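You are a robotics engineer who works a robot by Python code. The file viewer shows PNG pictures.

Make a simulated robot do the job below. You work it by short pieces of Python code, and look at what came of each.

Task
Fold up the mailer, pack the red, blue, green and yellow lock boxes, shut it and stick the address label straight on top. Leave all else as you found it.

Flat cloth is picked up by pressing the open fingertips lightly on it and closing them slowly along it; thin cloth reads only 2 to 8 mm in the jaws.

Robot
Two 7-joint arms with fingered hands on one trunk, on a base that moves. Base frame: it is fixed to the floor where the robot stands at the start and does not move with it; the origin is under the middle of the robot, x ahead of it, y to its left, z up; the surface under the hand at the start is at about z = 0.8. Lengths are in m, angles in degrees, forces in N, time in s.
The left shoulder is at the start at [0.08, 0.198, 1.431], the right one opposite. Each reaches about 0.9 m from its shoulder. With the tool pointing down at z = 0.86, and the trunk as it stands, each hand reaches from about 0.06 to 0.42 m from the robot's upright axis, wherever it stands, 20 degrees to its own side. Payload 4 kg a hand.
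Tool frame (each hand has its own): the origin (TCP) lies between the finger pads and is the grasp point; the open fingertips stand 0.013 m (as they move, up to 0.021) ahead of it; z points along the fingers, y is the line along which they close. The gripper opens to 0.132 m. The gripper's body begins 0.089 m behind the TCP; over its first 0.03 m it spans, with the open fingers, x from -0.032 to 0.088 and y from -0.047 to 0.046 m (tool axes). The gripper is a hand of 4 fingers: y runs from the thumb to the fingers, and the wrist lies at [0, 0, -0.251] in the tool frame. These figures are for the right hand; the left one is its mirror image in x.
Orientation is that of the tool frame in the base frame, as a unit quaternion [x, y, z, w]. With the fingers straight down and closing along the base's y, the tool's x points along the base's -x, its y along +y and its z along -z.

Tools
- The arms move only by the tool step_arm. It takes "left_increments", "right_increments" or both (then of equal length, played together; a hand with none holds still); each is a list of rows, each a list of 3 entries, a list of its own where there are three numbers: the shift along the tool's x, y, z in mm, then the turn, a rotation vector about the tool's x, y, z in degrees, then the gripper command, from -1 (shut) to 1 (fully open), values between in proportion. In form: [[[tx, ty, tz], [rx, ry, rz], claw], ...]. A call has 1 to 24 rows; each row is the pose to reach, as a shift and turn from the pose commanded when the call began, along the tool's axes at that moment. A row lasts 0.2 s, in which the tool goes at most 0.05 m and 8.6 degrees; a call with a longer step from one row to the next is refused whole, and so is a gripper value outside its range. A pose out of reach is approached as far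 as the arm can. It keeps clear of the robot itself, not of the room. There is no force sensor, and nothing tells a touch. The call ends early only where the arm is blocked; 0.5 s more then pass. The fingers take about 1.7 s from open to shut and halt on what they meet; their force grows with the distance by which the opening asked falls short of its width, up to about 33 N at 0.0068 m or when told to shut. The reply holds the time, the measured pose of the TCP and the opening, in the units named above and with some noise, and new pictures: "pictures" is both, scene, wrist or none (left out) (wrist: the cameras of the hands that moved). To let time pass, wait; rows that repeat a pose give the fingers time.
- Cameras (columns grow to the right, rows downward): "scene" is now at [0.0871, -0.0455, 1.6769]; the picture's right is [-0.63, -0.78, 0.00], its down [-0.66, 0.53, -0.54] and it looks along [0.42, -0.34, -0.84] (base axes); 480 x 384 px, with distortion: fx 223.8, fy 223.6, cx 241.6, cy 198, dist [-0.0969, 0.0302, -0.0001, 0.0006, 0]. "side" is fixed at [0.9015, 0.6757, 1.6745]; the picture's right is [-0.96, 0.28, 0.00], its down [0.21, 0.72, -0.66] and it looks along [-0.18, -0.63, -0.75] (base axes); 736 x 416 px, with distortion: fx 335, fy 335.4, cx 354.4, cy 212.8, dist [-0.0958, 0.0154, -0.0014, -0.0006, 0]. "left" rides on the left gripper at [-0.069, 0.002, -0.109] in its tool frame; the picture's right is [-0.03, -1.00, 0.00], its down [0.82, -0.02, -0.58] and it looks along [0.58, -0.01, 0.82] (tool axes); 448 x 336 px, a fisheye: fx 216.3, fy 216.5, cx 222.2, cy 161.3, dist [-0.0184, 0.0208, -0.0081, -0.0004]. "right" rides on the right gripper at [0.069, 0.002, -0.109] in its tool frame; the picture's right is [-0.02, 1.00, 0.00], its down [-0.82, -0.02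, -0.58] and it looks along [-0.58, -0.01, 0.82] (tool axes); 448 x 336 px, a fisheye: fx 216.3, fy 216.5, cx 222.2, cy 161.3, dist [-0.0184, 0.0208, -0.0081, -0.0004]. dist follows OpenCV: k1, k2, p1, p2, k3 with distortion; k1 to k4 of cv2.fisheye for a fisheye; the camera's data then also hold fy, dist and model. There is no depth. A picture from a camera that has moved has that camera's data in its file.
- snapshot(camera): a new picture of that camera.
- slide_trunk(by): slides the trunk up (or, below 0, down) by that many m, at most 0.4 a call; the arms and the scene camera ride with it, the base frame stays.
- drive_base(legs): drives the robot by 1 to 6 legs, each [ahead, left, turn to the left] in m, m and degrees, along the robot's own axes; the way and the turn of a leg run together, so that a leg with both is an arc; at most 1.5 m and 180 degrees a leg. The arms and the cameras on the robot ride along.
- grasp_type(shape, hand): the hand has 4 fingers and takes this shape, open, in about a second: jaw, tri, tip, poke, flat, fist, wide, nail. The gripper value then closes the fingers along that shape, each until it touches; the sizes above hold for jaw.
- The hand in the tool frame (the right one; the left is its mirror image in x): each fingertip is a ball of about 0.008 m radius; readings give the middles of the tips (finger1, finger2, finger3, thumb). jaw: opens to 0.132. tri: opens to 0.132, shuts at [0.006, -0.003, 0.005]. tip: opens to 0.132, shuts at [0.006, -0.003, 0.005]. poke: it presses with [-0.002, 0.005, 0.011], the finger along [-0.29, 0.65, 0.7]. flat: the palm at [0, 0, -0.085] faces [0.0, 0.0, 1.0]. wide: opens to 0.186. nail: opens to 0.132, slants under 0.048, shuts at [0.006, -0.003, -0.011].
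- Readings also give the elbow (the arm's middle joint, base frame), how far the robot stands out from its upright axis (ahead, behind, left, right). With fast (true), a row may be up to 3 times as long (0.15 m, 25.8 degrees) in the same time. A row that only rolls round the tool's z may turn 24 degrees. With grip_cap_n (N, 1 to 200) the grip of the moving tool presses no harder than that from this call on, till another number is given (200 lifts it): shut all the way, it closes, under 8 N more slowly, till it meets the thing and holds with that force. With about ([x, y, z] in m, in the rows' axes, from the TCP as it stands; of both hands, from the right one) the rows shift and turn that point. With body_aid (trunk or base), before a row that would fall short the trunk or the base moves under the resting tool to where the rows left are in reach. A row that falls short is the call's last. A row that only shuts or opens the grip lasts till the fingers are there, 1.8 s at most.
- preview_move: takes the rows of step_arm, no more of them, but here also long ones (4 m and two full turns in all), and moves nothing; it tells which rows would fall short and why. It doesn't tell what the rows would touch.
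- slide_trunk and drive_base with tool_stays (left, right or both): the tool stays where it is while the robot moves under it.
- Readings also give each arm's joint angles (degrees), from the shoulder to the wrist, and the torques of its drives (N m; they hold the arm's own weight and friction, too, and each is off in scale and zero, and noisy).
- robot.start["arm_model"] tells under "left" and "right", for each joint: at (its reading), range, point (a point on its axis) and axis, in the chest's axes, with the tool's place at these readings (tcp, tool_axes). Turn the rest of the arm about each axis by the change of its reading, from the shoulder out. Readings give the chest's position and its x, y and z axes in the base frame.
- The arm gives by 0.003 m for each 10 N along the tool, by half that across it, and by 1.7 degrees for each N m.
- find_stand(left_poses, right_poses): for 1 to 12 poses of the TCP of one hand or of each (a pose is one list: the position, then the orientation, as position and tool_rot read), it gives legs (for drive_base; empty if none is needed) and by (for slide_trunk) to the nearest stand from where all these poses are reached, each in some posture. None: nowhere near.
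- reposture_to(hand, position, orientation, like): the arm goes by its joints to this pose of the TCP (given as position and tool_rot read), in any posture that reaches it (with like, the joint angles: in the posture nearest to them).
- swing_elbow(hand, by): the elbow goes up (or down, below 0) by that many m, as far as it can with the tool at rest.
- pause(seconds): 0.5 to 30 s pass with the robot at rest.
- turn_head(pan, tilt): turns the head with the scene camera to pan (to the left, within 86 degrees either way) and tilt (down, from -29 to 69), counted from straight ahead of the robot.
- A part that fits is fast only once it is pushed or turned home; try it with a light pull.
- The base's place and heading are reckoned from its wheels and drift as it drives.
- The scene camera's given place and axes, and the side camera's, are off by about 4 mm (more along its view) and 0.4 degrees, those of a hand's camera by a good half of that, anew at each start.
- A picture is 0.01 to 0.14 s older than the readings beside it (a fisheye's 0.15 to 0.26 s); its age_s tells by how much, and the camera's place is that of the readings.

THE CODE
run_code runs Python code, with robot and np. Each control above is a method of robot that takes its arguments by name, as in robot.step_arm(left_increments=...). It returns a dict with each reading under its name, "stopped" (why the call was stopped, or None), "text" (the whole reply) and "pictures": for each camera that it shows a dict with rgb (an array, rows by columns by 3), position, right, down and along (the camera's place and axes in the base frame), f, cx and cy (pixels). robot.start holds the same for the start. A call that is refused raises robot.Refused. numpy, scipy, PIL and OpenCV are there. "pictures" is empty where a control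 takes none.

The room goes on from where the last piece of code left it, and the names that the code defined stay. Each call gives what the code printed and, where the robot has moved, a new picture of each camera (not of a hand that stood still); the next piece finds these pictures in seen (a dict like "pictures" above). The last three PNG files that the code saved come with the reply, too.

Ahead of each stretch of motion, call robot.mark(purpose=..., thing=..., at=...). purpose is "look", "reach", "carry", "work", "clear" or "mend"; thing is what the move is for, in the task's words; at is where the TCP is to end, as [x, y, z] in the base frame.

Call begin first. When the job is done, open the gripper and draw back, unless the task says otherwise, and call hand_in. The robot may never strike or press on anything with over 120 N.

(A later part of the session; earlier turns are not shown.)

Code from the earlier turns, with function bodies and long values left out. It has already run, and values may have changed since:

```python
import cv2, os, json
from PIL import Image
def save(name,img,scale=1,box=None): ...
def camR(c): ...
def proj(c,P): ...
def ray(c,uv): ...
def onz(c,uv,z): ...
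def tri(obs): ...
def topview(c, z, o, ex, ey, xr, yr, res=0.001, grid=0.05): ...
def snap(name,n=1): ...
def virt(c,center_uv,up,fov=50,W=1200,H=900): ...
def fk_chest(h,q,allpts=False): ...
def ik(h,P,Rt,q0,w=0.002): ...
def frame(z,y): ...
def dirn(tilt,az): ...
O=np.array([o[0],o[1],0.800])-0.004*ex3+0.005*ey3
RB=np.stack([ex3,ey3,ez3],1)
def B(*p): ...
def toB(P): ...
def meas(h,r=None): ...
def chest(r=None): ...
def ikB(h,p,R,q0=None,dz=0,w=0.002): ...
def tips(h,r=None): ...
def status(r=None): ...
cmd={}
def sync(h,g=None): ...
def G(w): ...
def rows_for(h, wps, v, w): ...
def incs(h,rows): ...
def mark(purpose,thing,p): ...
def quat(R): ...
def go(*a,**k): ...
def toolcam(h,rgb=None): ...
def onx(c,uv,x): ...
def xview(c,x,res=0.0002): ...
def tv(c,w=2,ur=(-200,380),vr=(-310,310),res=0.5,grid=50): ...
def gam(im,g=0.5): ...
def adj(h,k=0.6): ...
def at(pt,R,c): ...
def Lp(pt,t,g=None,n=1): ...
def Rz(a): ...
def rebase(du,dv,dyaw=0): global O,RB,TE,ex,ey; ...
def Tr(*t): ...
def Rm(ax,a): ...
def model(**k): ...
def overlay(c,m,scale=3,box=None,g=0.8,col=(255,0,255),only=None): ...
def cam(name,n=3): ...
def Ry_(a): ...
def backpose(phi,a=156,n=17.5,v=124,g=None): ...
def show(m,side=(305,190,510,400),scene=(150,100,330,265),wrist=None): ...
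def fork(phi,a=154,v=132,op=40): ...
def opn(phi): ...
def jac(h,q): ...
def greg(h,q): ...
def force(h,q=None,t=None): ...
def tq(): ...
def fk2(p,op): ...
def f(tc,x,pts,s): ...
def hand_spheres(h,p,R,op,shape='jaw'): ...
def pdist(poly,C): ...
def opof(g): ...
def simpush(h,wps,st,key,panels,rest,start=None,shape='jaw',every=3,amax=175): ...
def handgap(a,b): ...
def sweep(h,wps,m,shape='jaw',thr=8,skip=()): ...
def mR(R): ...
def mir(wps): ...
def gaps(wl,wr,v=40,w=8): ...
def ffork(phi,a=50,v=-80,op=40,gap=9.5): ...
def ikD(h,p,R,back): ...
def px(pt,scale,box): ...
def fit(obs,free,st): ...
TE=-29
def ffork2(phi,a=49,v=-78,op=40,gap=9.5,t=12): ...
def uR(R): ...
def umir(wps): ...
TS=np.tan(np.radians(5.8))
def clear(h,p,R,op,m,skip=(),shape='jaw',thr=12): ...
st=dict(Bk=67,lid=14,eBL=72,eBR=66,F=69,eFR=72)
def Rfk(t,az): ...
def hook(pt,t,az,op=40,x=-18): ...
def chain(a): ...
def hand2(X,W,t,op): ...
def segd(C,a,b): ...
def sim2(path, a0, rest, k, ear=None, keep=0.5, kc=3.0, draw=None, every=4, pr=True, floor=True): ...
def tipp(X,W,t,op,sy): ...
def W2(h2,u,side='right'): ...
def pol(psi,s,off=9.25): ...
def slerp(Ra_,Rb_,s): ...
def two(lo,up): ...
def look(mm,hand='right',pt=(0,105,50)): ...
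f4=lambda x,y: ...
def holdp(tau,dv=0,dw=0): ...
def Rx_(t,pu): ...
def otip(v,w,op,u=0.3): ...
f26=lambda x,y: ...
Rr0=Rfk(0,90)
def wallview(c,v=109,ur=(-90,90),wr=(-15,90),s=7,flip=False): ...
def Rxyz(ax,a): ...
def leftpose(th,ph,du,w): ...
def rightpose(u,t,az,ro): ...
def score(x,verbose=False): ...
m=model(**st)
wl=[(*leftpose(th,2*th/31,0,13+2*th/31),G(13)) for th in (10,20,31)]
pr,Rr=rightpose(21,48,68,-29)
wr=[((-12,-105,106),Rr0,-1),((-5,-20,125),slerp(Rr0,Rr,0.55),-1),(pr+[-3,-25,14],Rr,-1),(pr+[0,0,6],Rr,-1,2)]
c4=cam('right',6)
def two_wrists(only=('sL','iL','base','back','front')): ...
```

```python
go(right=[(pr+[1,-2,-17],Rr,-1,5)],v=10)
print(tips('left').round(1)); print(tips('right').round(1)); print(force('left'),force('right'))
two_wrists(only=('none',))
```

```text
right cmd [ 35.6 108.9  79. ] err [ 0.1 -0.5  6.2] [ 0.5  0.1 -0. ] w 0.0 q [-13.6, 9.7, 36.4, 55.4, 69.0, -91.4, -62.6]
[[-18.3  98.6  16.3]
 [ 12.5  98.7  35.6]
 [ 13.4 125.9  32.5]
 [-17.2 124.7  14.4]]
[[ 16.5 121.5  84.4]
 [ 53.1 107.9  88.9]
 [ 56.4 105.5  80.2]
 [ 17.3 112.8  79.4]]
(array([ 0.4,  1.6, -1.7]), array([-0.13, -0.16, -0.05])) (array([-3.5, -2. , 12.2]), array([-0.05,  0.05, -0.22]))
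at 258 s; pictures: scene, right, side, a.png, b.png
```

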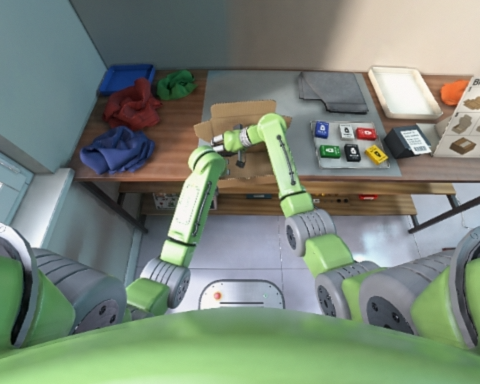

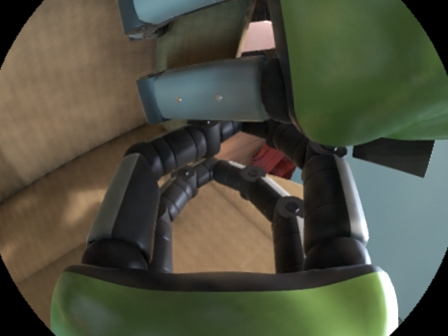

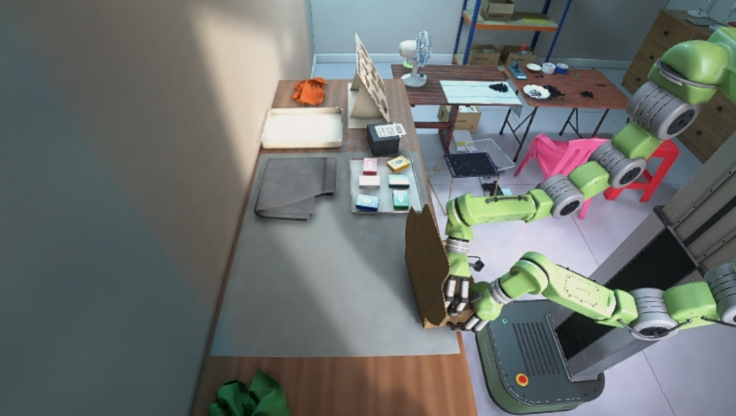

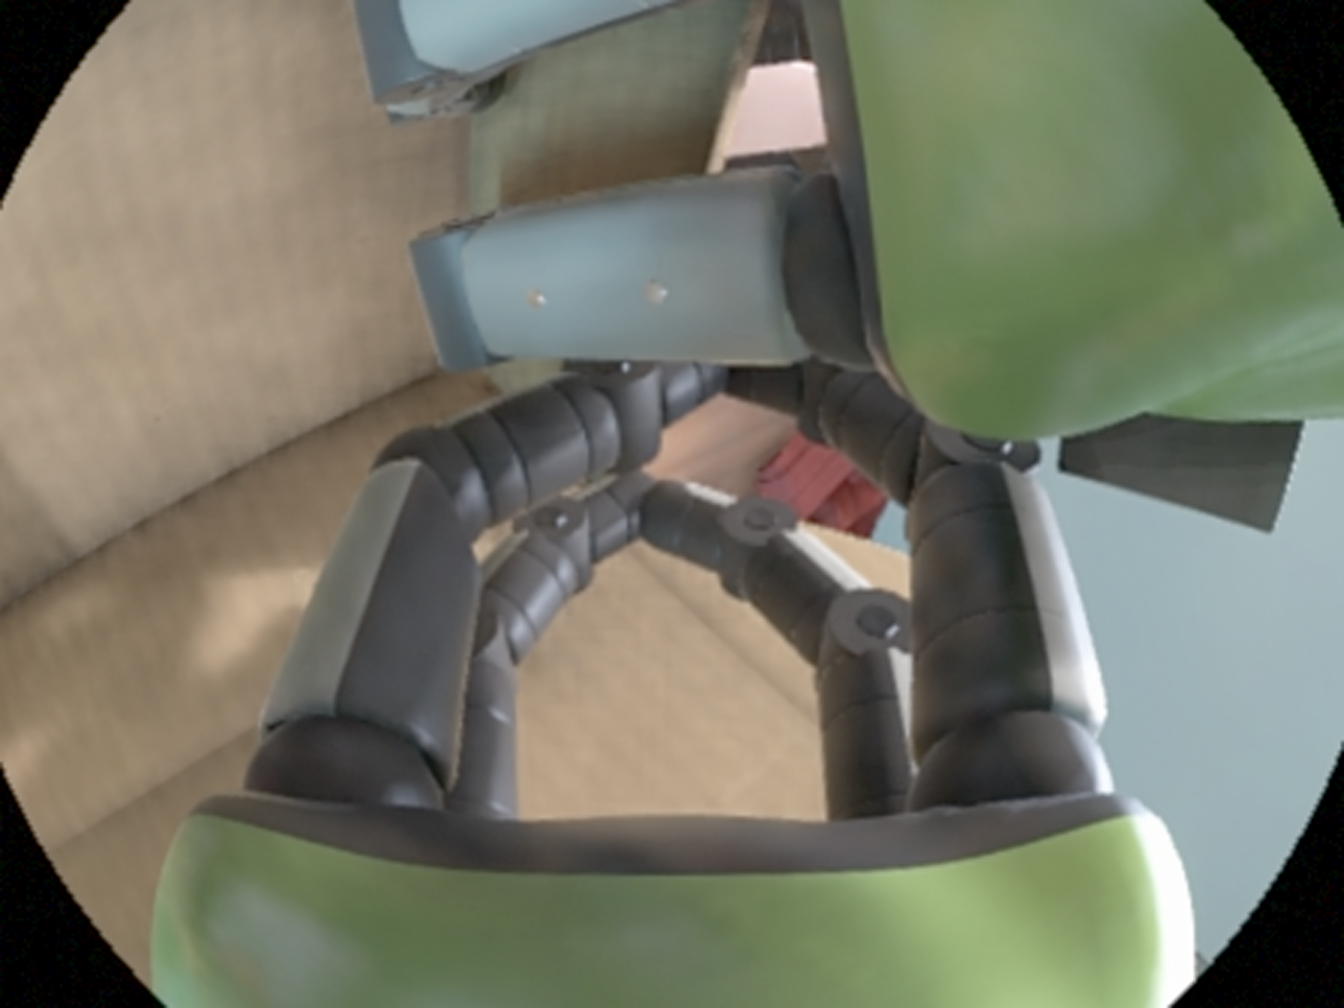

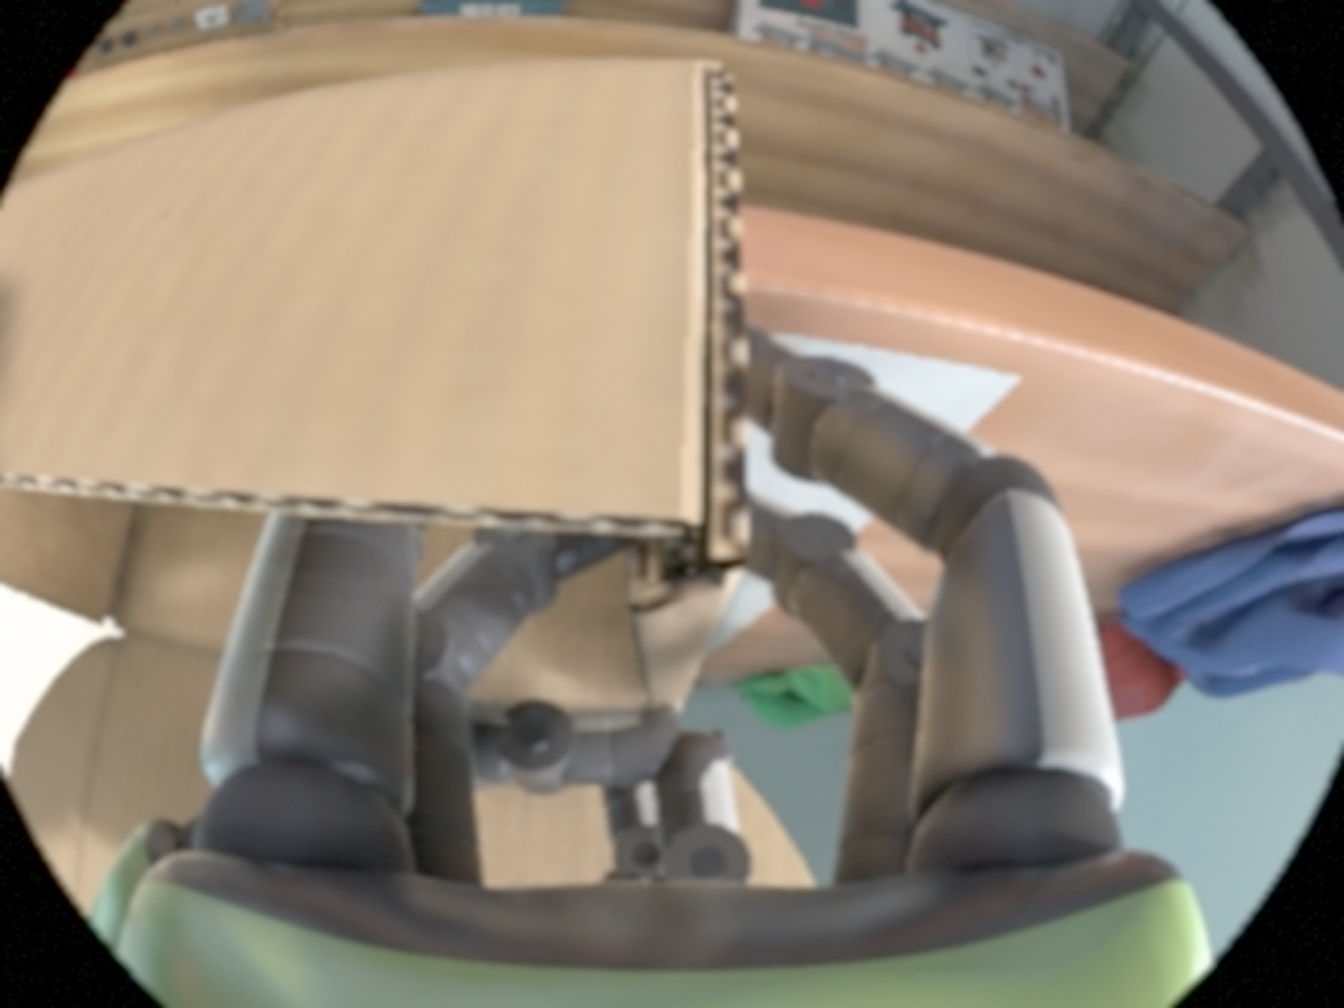

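```python
ca=cam('left',6)
go(right=[(pr+[1,-2,-25],Rr,-1,5)],v=10,grip_cap_n=30)
print(tips('left').round(1)); print(tips('right').round(1)); print(force('left'),force('right'))
cb=cam('left',6)
def crop(c,box,s,g=0.6):
    x0,y0,x1,y1=box; return gam(cv2.resize(c['rgb'][y0:y1,x0:x1],None,fx=s,fy=s,interpolation=cv2.INTER_CUBIC),g)
Image.fromarray(np.hstack([crop(ca,(190,150,260,250),9),crop(cb,(190,150,260,250),9)])).save('b.png')
Image.fromarray(crop(cam('right',6),(110,0,290,150),7)).save('a.png')
```

```text
right cmd [ 35.6 108.9  71. ] err [ 1.9 -0.9 12.5] [0.5 0.  0.1] w 0.0 q [-13.6, 10.1, 35.7, 54.9, 69.0, -90.6, -63.6]
[[-17.9  98.7  16.6]
 [ 12.4  98.9  35.7]
 [ 13.3 126.1  32.6]
 [-17.1 126.6  15. ]]
[[ 18.6 121.1  83.4]
 [ 55.  107.6  87.2]
 [ 58.3 105.2  78.5]
 [ 18.7 113.1  81.5]]
(array([ 1. ,  2.1, -2.2]), array([-0.13, -0.18, -0.06])) (array([-2.5, -2.9, 16.3]), array([ 0.09,  0.04, -0.16]))
at 259 s; pictures: scene, right, side, b.png, a.png
```

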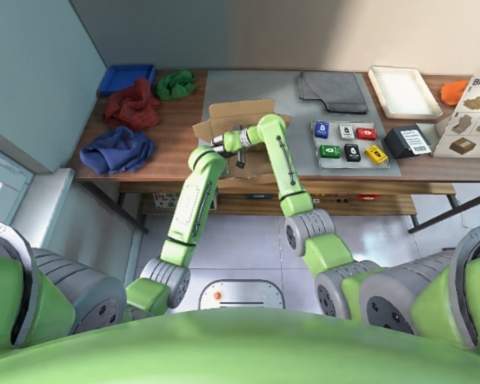

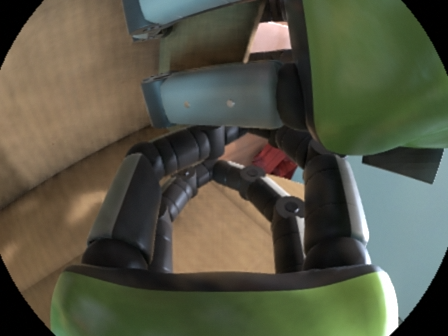

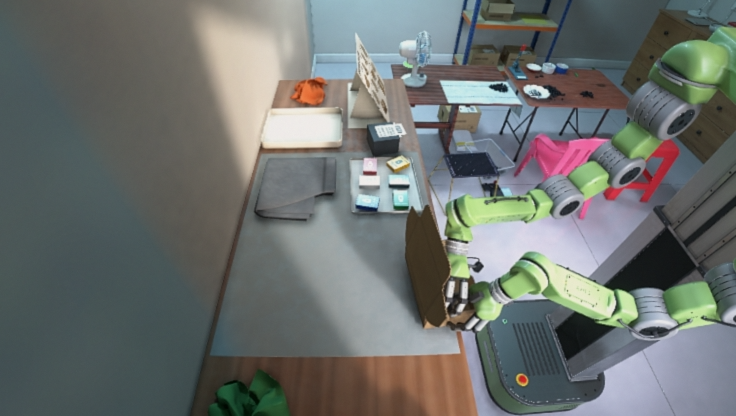

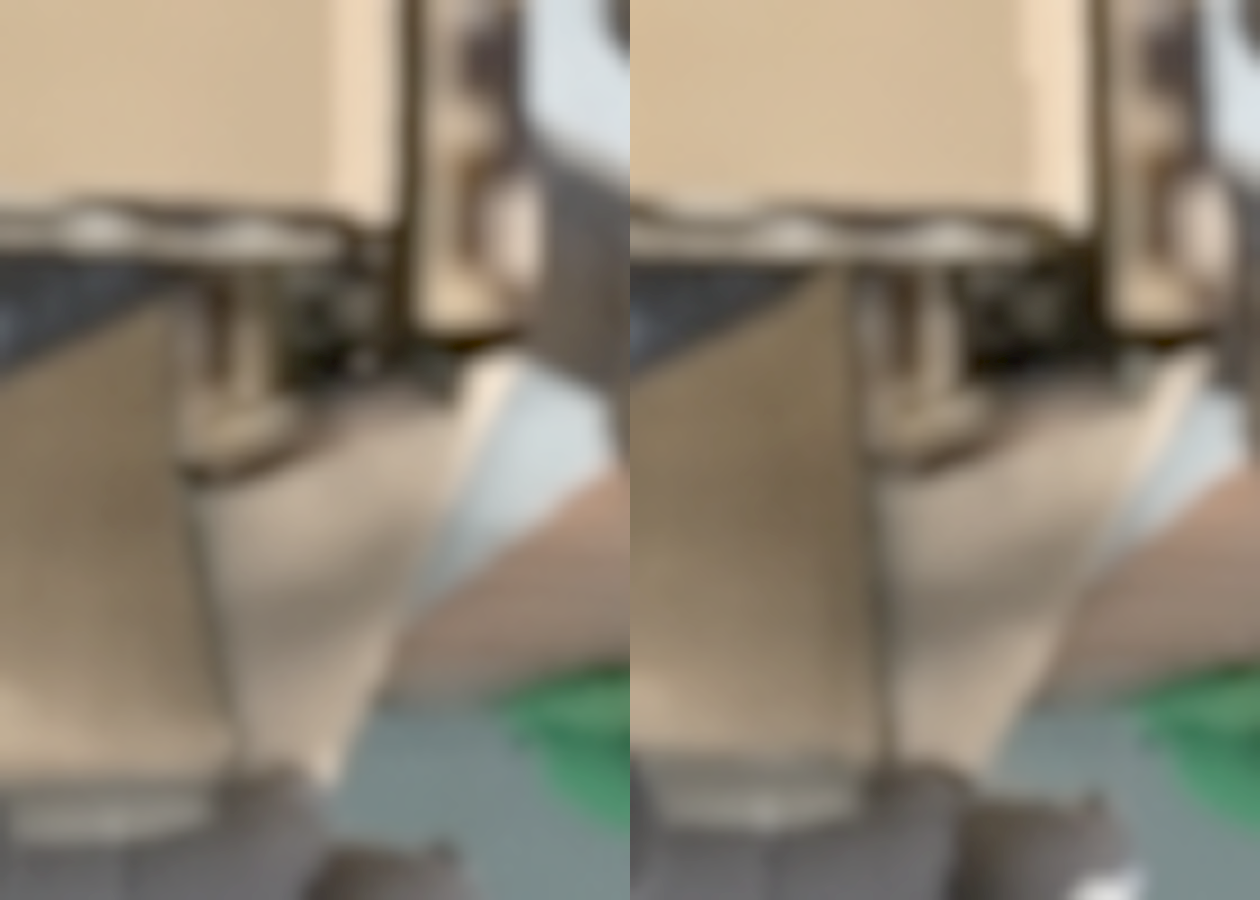

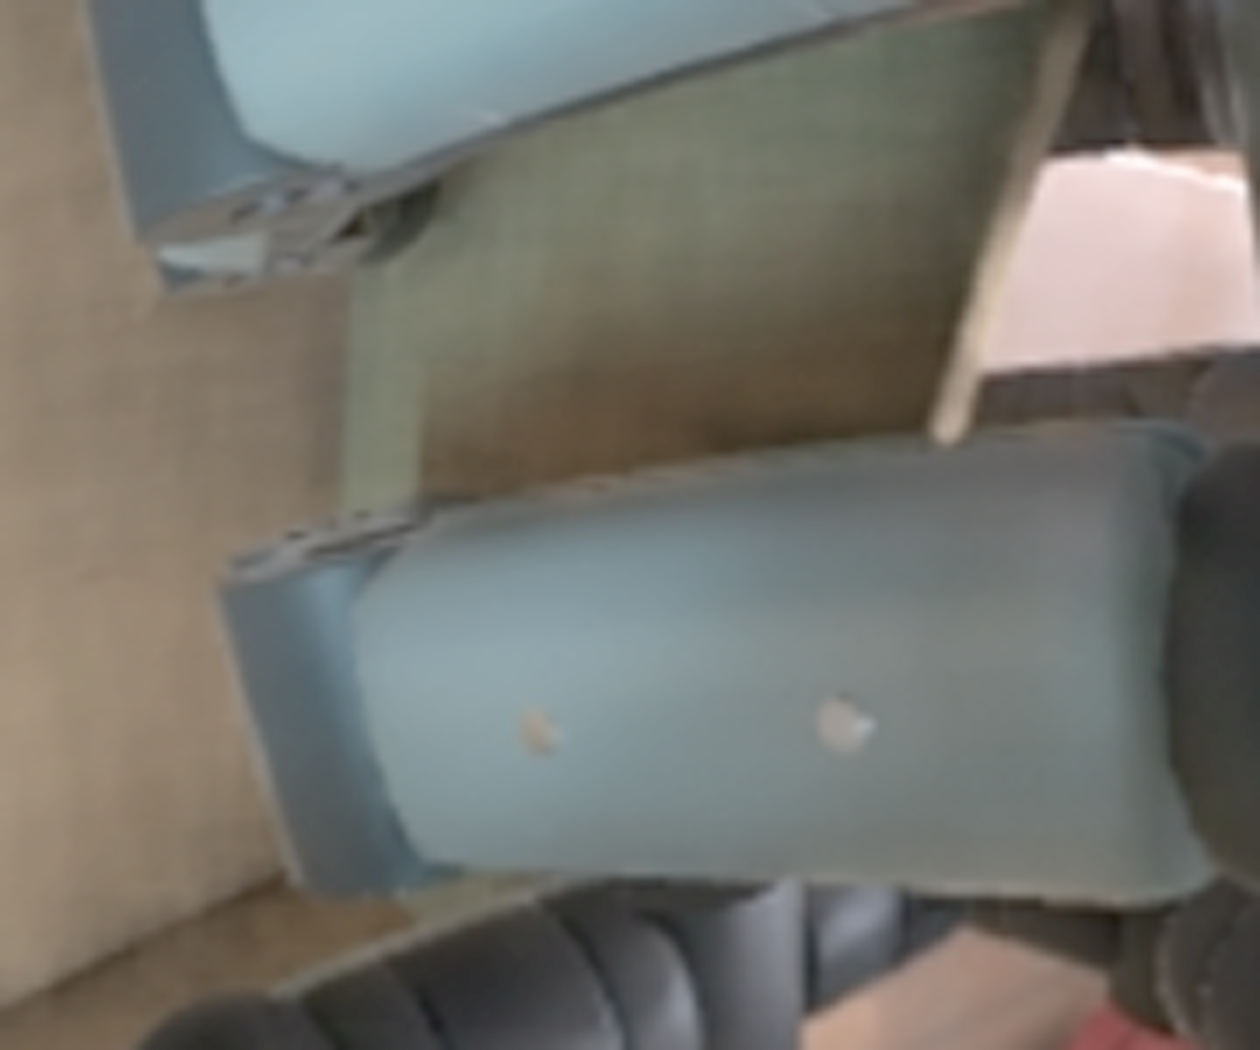

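```python
mark('work','mailer left wall (press the inner wall out)',cmd['left'][0])
go(left=[(cmd['left'][0]+[0,1,0],None,-1,5)],v=10,grip_cap_n=14)
print(tips('left').round(1)); print(tips('right').round(1)); print(force('left'),force('right'))
cc=cam('left',6)
Image.fromarray(np.hstack([crop(cb,(190,150,260,250),9),crop(cc,(190,150,260,250),9)])).save('b.png')
Image.fromarray(crop(cam('right',6),(110,0,290,150),7)).save('a.png')
```

```text
left cmd [ -5.1 111.8  28.5] err [-0.5  1.2 -0.9] [-0.   0.2 -0.1] w 0.012 q [-16.8, -12.6, 36.6, 84.4, 18.7, -94.7, -39.1]
[[-20.  105.5  16.5]
 [ 11.4 105.6  34.6]
 [ 13.4 126.   31.7]
 [-19.2 125.4  15.1]]
[[ 18.6 121.4  83.1]
 [ 55.  107.9  86.9]
 [ 58.3 105.5  78.2]
 [ 18.6 113.4  81.2]]
(array([ 2.7,  2. , -3.5]), array([-0.08, -0.09,  0.  ])) (array([-3.1, -2.5, 16.7]), array([ 0.03,  0.2 , -0.12]))
at 261 s; pictures: scene, side, b.png, a.png
```

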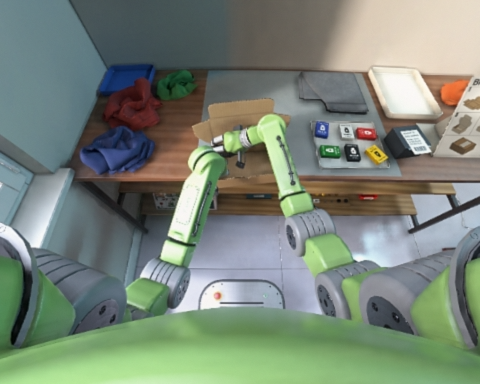

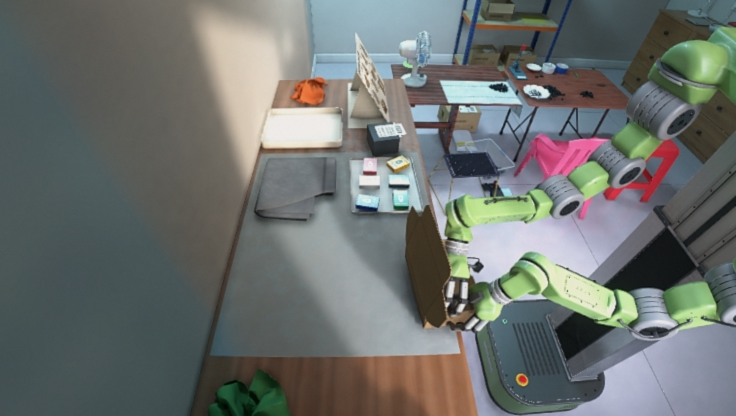

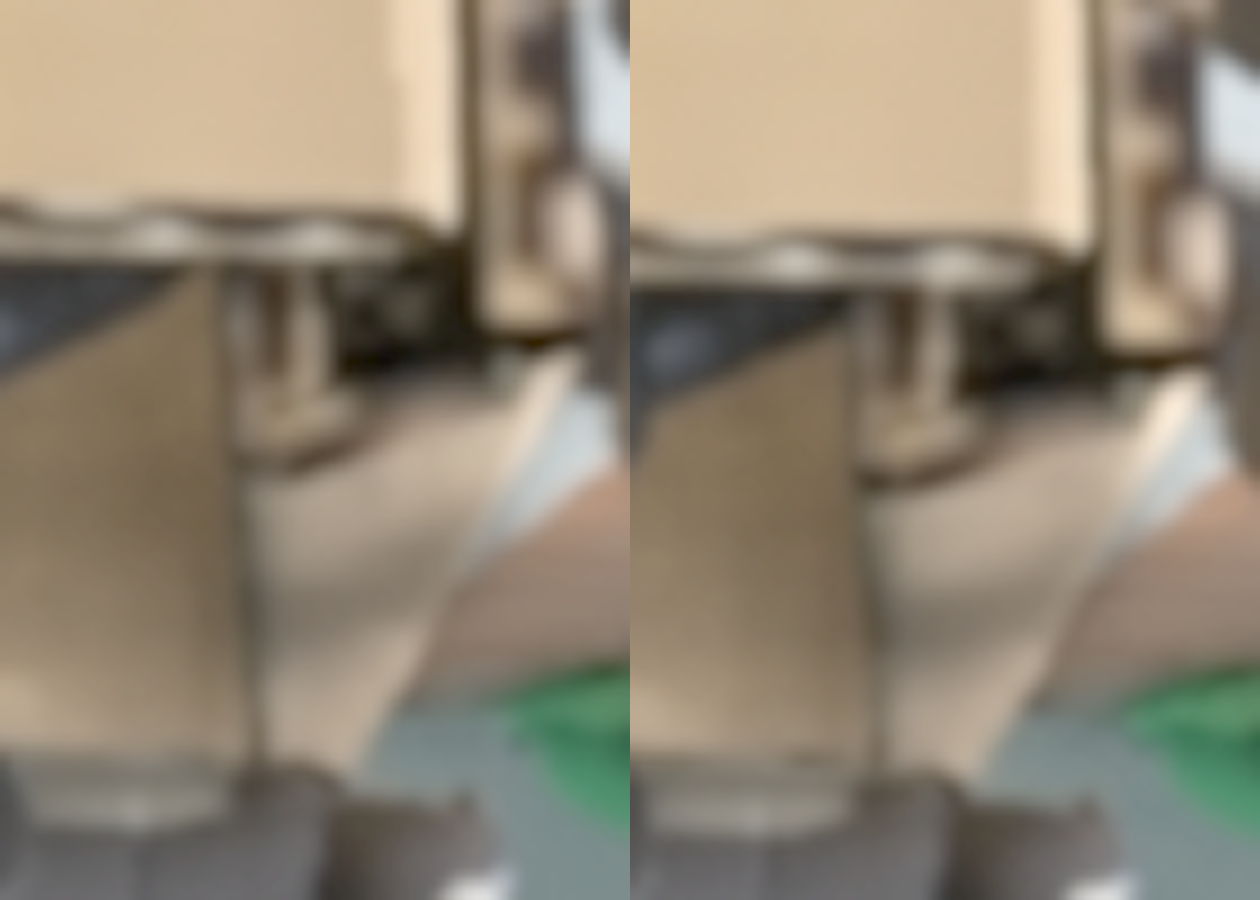

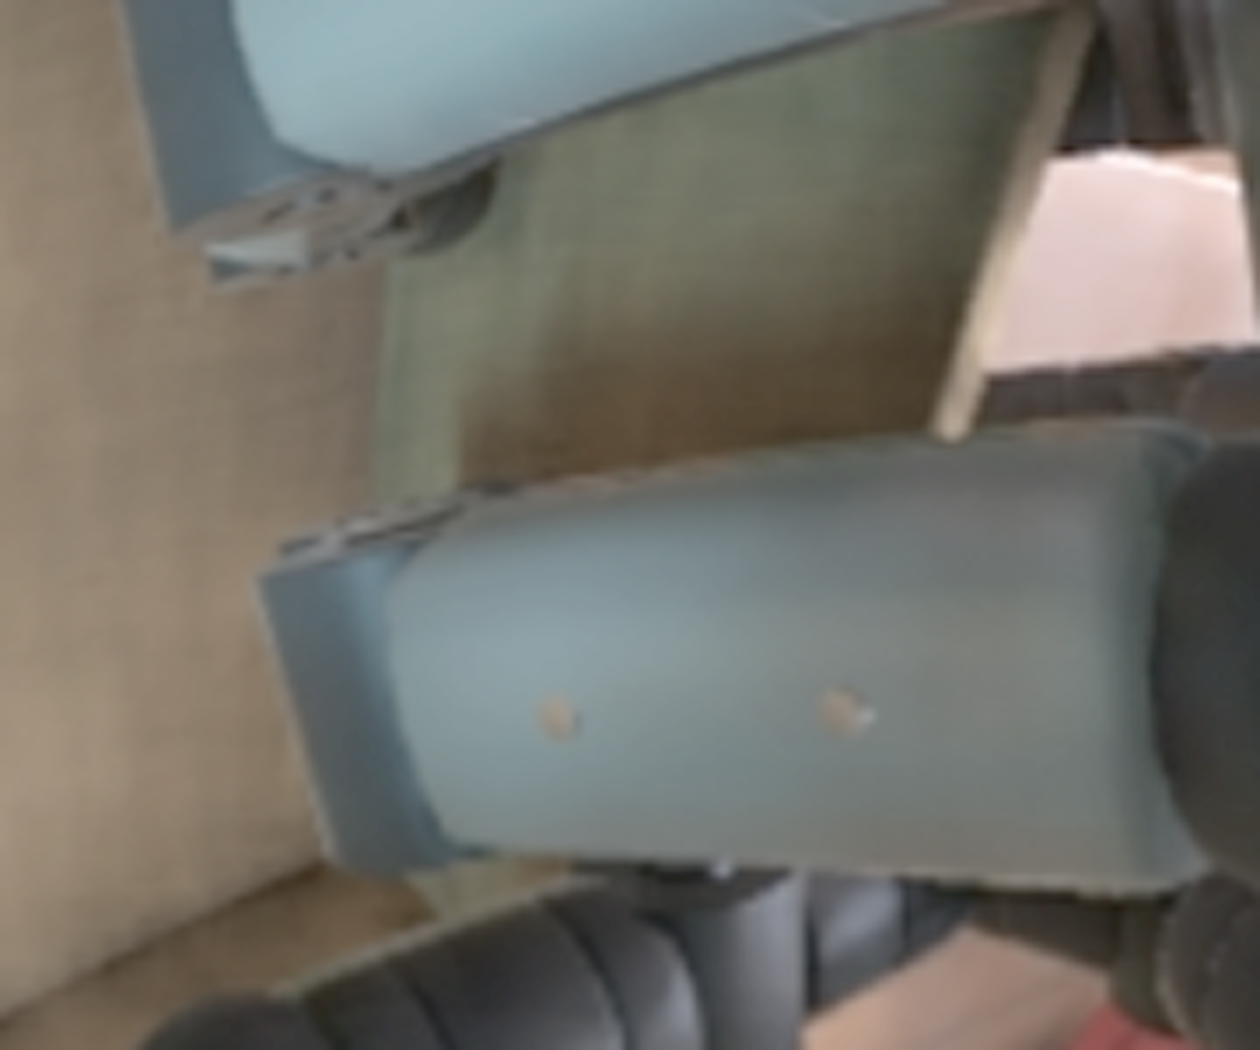

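```python
mark('clear','mailer left wall',pr+[0,-4,2])
go(left=[(cmd['left'][0]+[0,1,0],None,G(28),3)],right=[(cmd['right'][0],None,-1,3),(pr+[1,-2,-12],Rr,-1,4),(pr+[0,-4,2],Rr,-1,3)],v=10)
print(tips('left').round(1)); print(tips('right').round(1)); print(force('left'),force('right'))
cd=cam('left',6)
Image.fromarray(np.hstack([crop(cc,(190,150,260,250),9),crop(cd,(190,150,260,250),9)])).save('b.png')
Image.fromarray(crop(cam('right',6),(110,0,290,150),7)).save('a.png')
```

```text
left cmd [ -5.1 112.8  28.5] err [1.1 1.3 0.3] [-0.1  0.2 -0.2] w 0.0274 q [-16.7, -12.8, 36.8, 84.6, 18.9, -94.8, -39.3]
right cmd [ 34.6 106.9  98. ] err [-0.6 -0.7  0.7] [-0.   0.  -0.1] w 0.0 q [-13.7, 8.4, 38.5, 56.8, 69.1, -93.5, -60.2]
[[-16.8  91.   16.6]
 [ 13.2  92.1  34.7]
 [ 14.8 136.3  32.3]
 [-17.8 135.8  14.6]]
[[ 15.4 118.7  98.3]
 [ 51.5 105.7 102.4]
 [ 54.7 103.2  93.8]
 [ 16.8 110.4  93.9]]
(array([ 0.2,  0.3, -1. ]), array([-0.07, -0.09, -0.03])) (array([-0.2, -0.3, -0.1]), array([-0.09, -0.01, -0.05]))
at 264 s; pictures: scene, right, left, side, b.png, a.png
```

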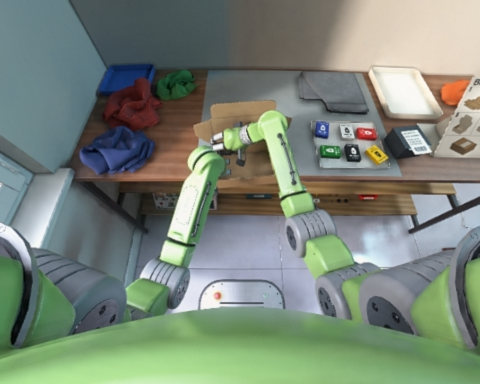

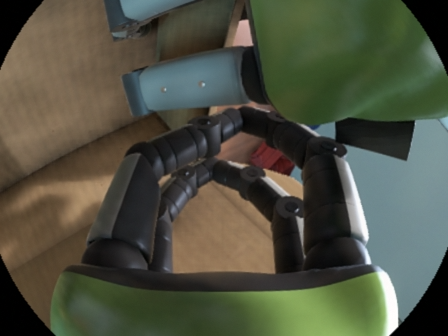

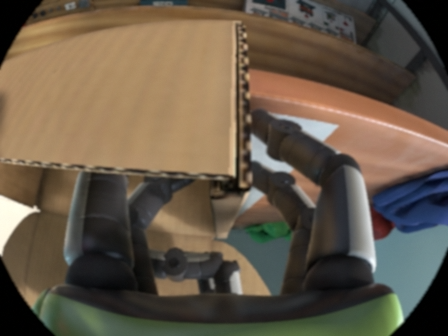

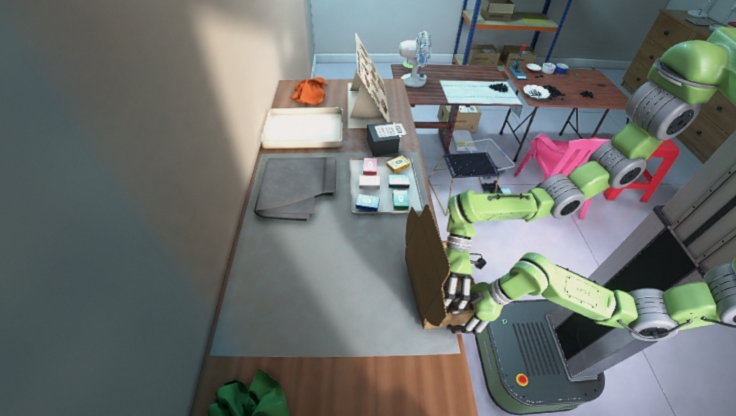

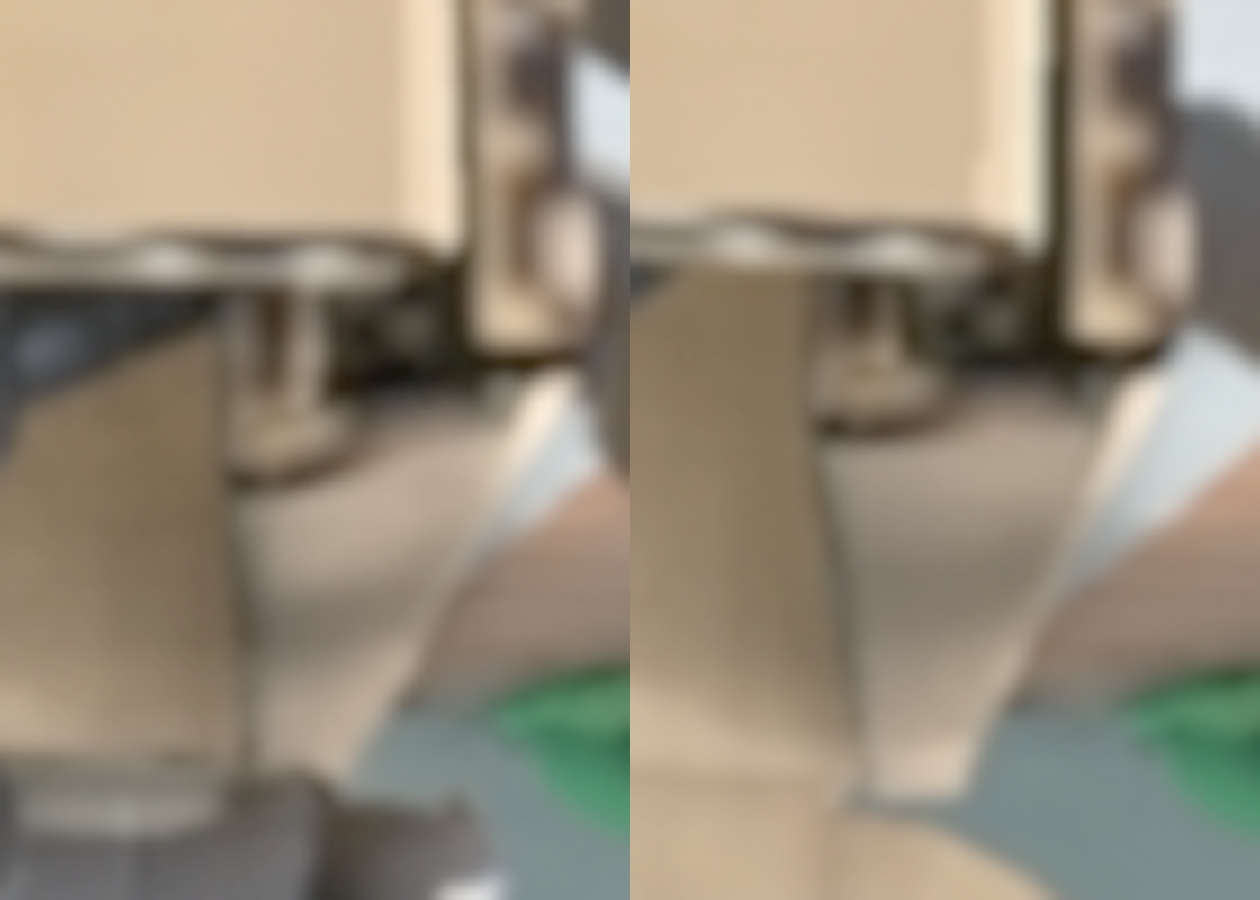

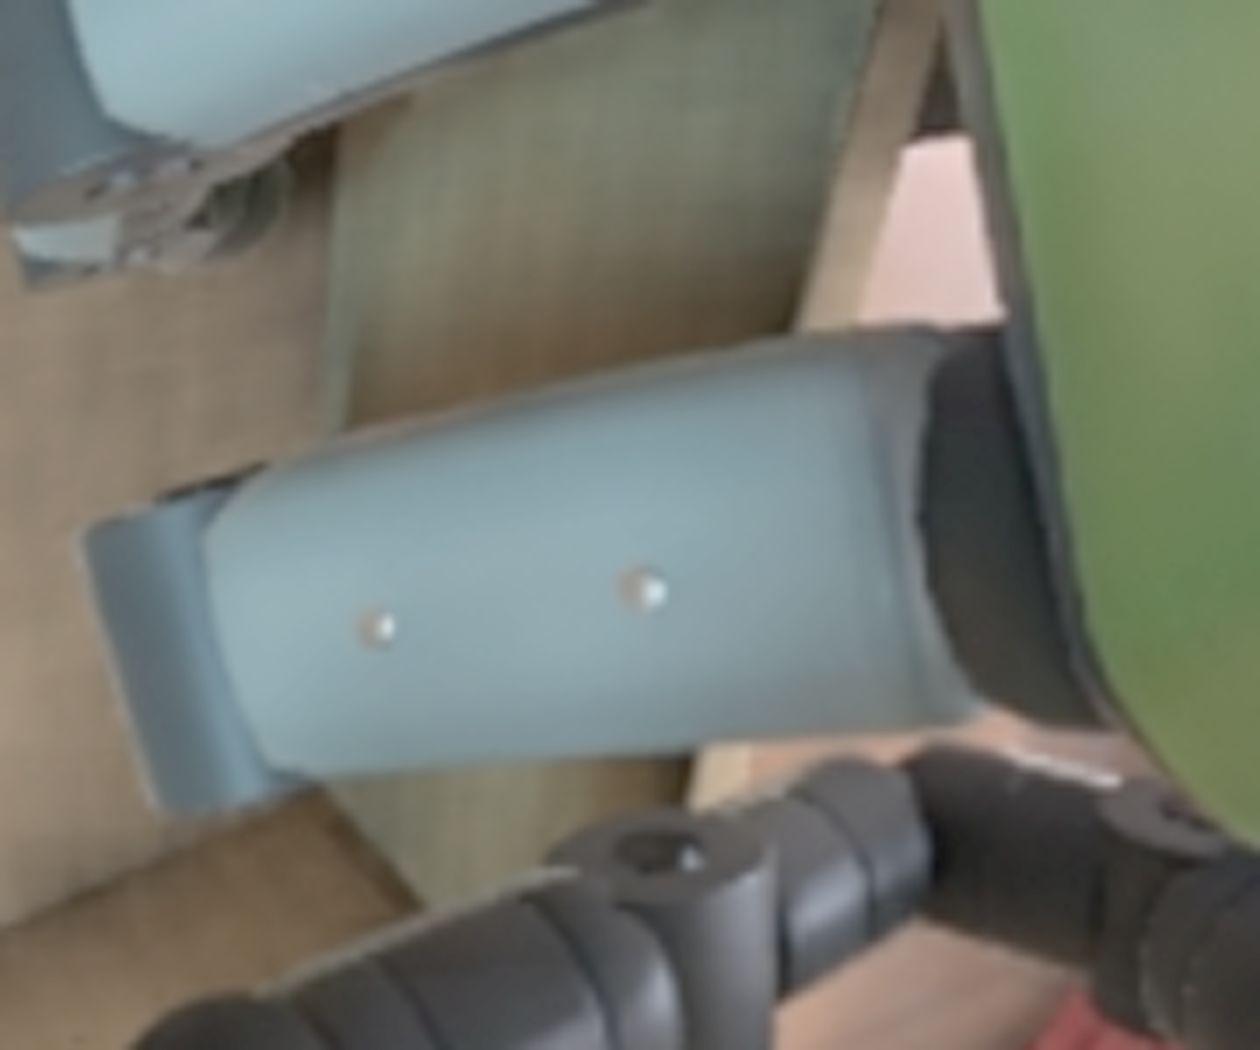

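```python
ch=cam('scene',8); cs=cam('side',8)
Image.fromarray(tv(ch,25,ur=(-120,260),vr=(-780,-250),res=0.45,grid=50)).save('a.png')
Image.fromarray(tv(cs,25,ur=(-120,260),vr=(-780,-250),res=0.45,grid=50)).save('b.png')
Image.fromarray(crop(cs,(335,110,430,225),10,0.9)).save('c.png')
print(O,RB.round(3),TE,TS)
```

```text
[0.5279 0.2877 0.8   ] [[ 0.986  0.165  0.   ]
 [-0.165  0.986  0.   ]
 [ 0.     0.     1.   ]] -35.1 0.1015762958173284
at 264 s; pictures: a.png, b.png, c.png
```

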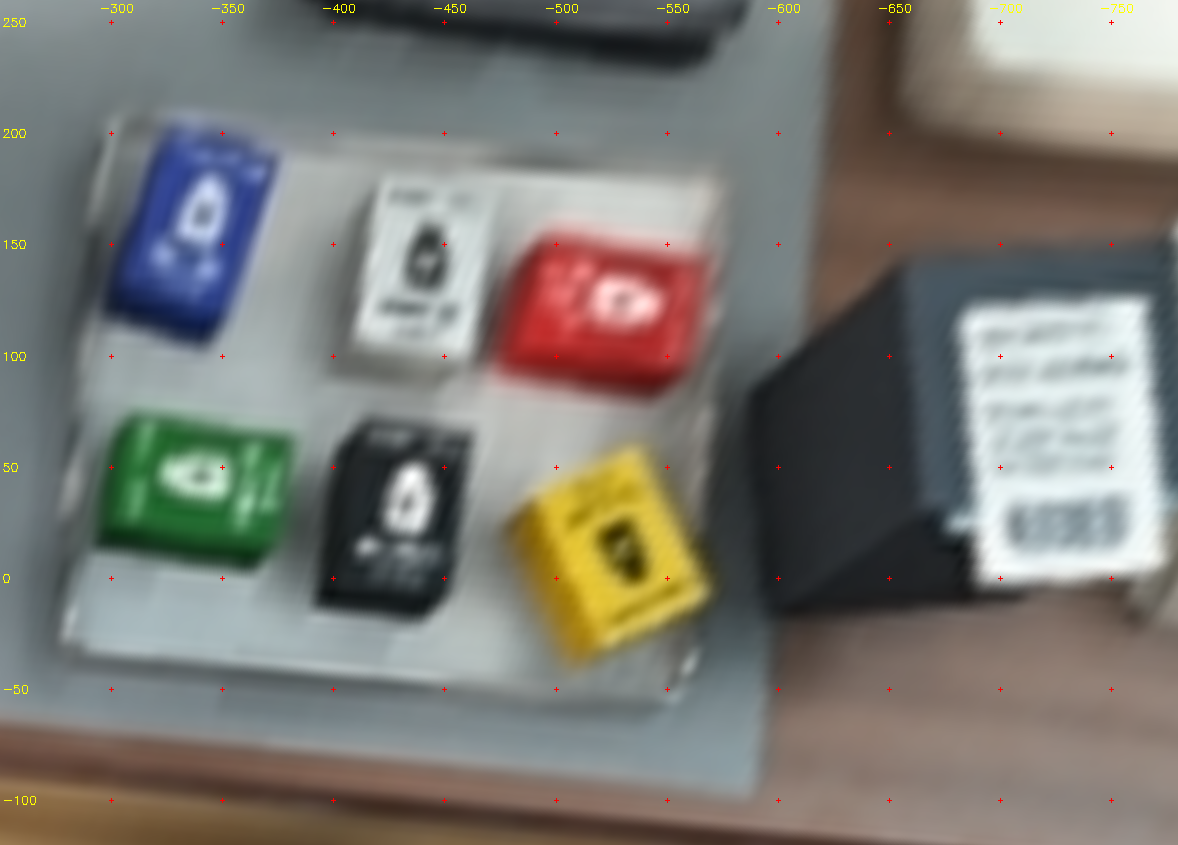

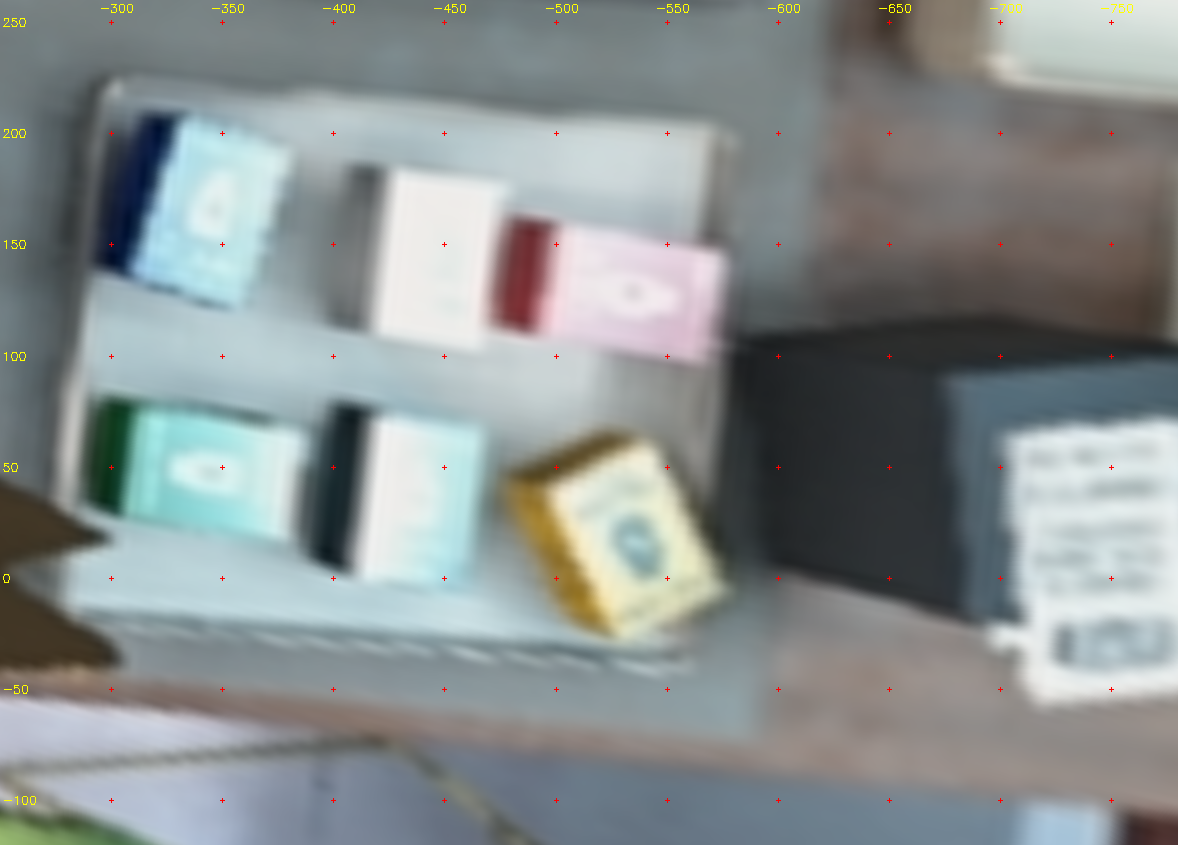

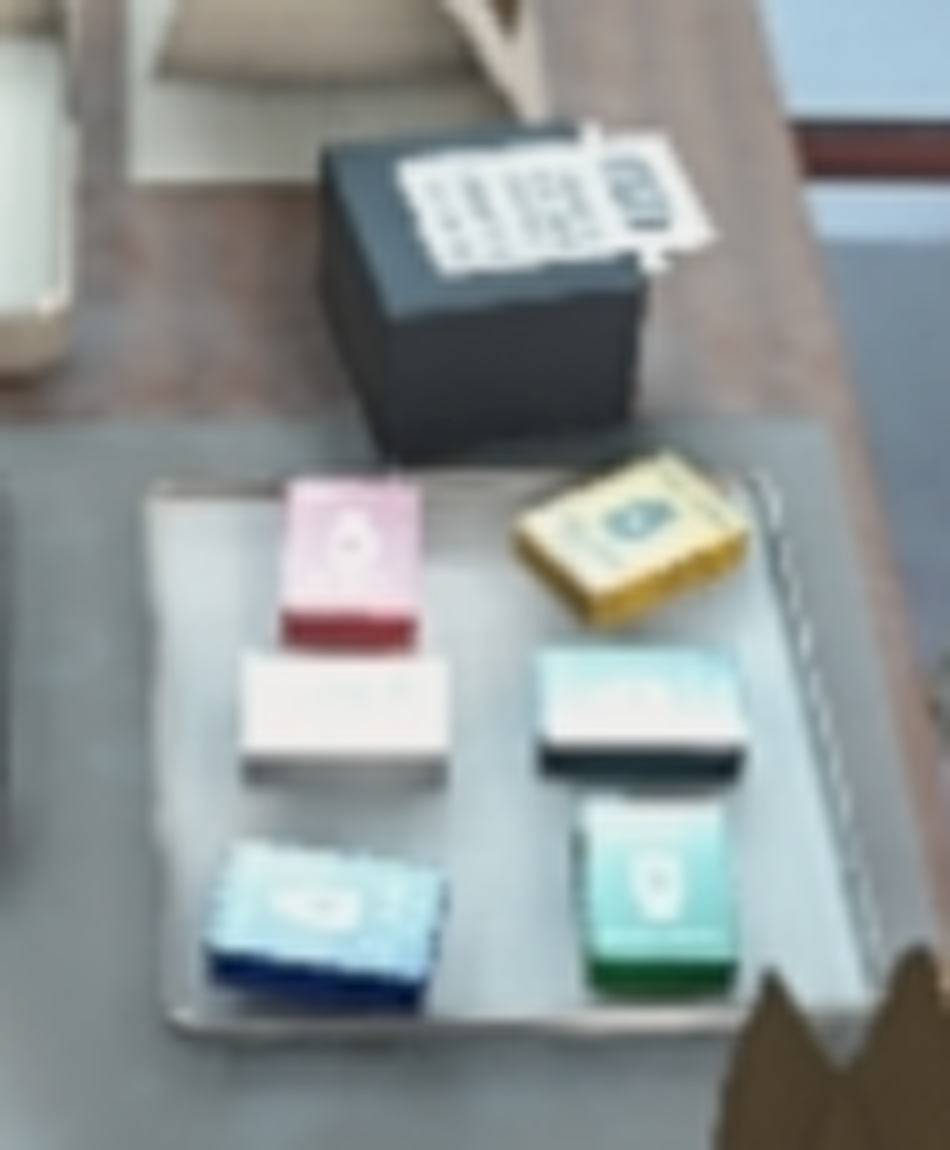

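```python
Q=Rz(-5.8); dN=Q@np.array([75,0,0.])
def new2old(p,R=None):
    return (dN+Q@np.array(p,float)) if R is None else (dN+Q@np.array(p,float),Q@R)
def old2new(p): return Q.T@(np.array(p,float)-dN)
LB0={'red':((129,-531),-6+90),'blue':((163,-344),-17),'green':((47,-344),-7+90),'yellow':((18,-532),30)}
LB={k:(old2new((*p,0))[:2],a+5.8) for k,(p,a) in LB0.items()}; print(LB)
cp,cR=chest(); print('chest in new frame',old2new(toB(cp)).round(0),np.degrees(np.arctan2(*(Q.T@RB.T@cR[:,0])[[1,0]])))
def ikS(h,p,R,stand,q0):
    cu,cv_,cw,yaw=stand; Rc_=Rz(yaw)
    return ik(h,Rc_.T@(np.array(p,float)-[cu,cv_,cw])/1000,Rc_.T@R,q0,0.002)
def Rpit(t,yaw=0): return Rz(yaw)@Rxyz('y',-t)@Rr0     # right hand, wrist leaning to the camera side
print(Rpit(10).round(2))
qr0=[-8,14,48,45,52,-137,-35]; ql0=[-12,12,39,52,46,-128,-27]
def evalstand(S,poses):
    out=[]
    for n,h,p,R in poses:
        q,e1,e2=ikS(h,p,R,S,qr0 if h=='right' else ql0); out.append('%s %s%s'%(n,np.round(q).astype(int).tolist(),'' if e1<1e-3 and e2<1e-2 else ' FAIL %.0f'%(e1*1000)))
    print(S); print('\n'.join('   '+o for o in out))
pk=[(k,'right',(*p,22),Rpit(10,a if a<60 else a-180)) for k,(p,a) in LB.items()]+[('pl','right',(10,40,22),Rpit(10)),('pr','right',(10,-40,45),Rpit(10)),('up','right',(-10,-100,130),Rpit(10))]
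for S in [(-470,-120,485,0),(-440,-160,485,0),(-470,-160,440,0)]: evalstand(S,pk)
print([ (j['range']) for j in robot.start['arm_model']['right']['joints']] if 'joints' in robot.start['arm_model']['right'] else robot.start['arm_model']['right'])
```

```text
{'red': (array([ 107.0005, -515.2454]), 89.8), 'blue': (array([ 121.9289, -325.7668]), -11.2), 'green': (array([   6.5228, -337.4893]), 88.8), 'yellow': (array([  -3.3302, -527.4575]), 35.8)}
chest in new frame [-648.   15.  485.] 0.07552222790855115
[[-0.98  0.    0.17]
 [ 0.    1.    0.  ]
 [-0.17  0.   -0.98]]
(-470, -120, 485, 0)
   red [17, 19, 39, 40, 29, -116, 20]
   blue [0, 6, 41, 56, 36, -115, -41]
   green [-3, -18, 64, 57, 37, -130, 49]
   yellow [34, -2, 39, 72, 59, -133, -108]
   pl [-45, 14, 39, 46, 30, -113, -9]
   pr [-38, 0, 50, 58, 37, -123, -11]
   up [-33, -15, 71, 62, 51, -143, -3]
(-440, -160, 485, 0)
   red [14, 6, 48, 46, 32, -121, 26]
   blue [-5, -1, 45, 62, 37, -118, -34]
   green [-10, -25, 68, 60, 38, -132, 57]
   yellow [31, -11, 41, 82, 61, -137, -102]
   pl [-50, 17, 38, 44, 29, -113, -3]
   pr [-44, 0, 50, 56, 36, -124, -5]
   up [-40, -16, 73, 61, 50, -143, 3]
(-470, -160, 440, 0)
   red [13, 14, 49, 40, 35, -126, 30]
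   blue [-5, 6, 47, 57, 41, -124, -31]
   green [-9, -21, 77, 49, 42, -137, 59]
   yellow [29, -7, 46, 77, 68, -146, -92]
   pl [-48, 22, 39, 41, 33, -118, -3]
   pr [-41, 6, 53, 52, 40, -130, -4]
   up [-37, -8, 77, 53, 56, -150, 6]
{'at': [35.37, -41.55, 55.88, 96.18, 56.35, -143.17, -69.04], 'range': [[-107.0, 107.0], [-66.0, 124.0], [-26.0, 95.0], [2.0, 147.0], [-164.0, 164.0], [-164.0, 164.0], [-172.0, 172.0]], 'point': [[0.0778, -0.1962, 0.1005], [0.078, -0.1962, 0.0004], [-0.0127, -0.1319, -0.1254], [0.0499, -0.1763, -0.2791], [0.1348, -0.2365, -0.2785], [0.2931, -0.349, -0.2054], [0.2933, -0.349, -0.2754]], 'axis': [[0.0014, -0.0009, -1.0], [-0.5788, -0.8154, -0.0001], [-0.5788, -0.8154, -0.0001], [-0.5788, -0.8154, -0.0001], [0.7632, -0.5418, 0.352], [0.311, -0.8091, -0.4987], [0.0018, -0.0011, -1.0]], 'slides': [False, False, False, False, False, False, False], 'tcp': [0.2936, -0.3492, -0.4568], 'tool_axes': [[-1.0, -0.0004, -0.0018], [-0.0004, 1.0, -0.0011], [0.0018, -0.0011, -1.0]]}
at 264 s; pictures: none, as the robot has not moved
```

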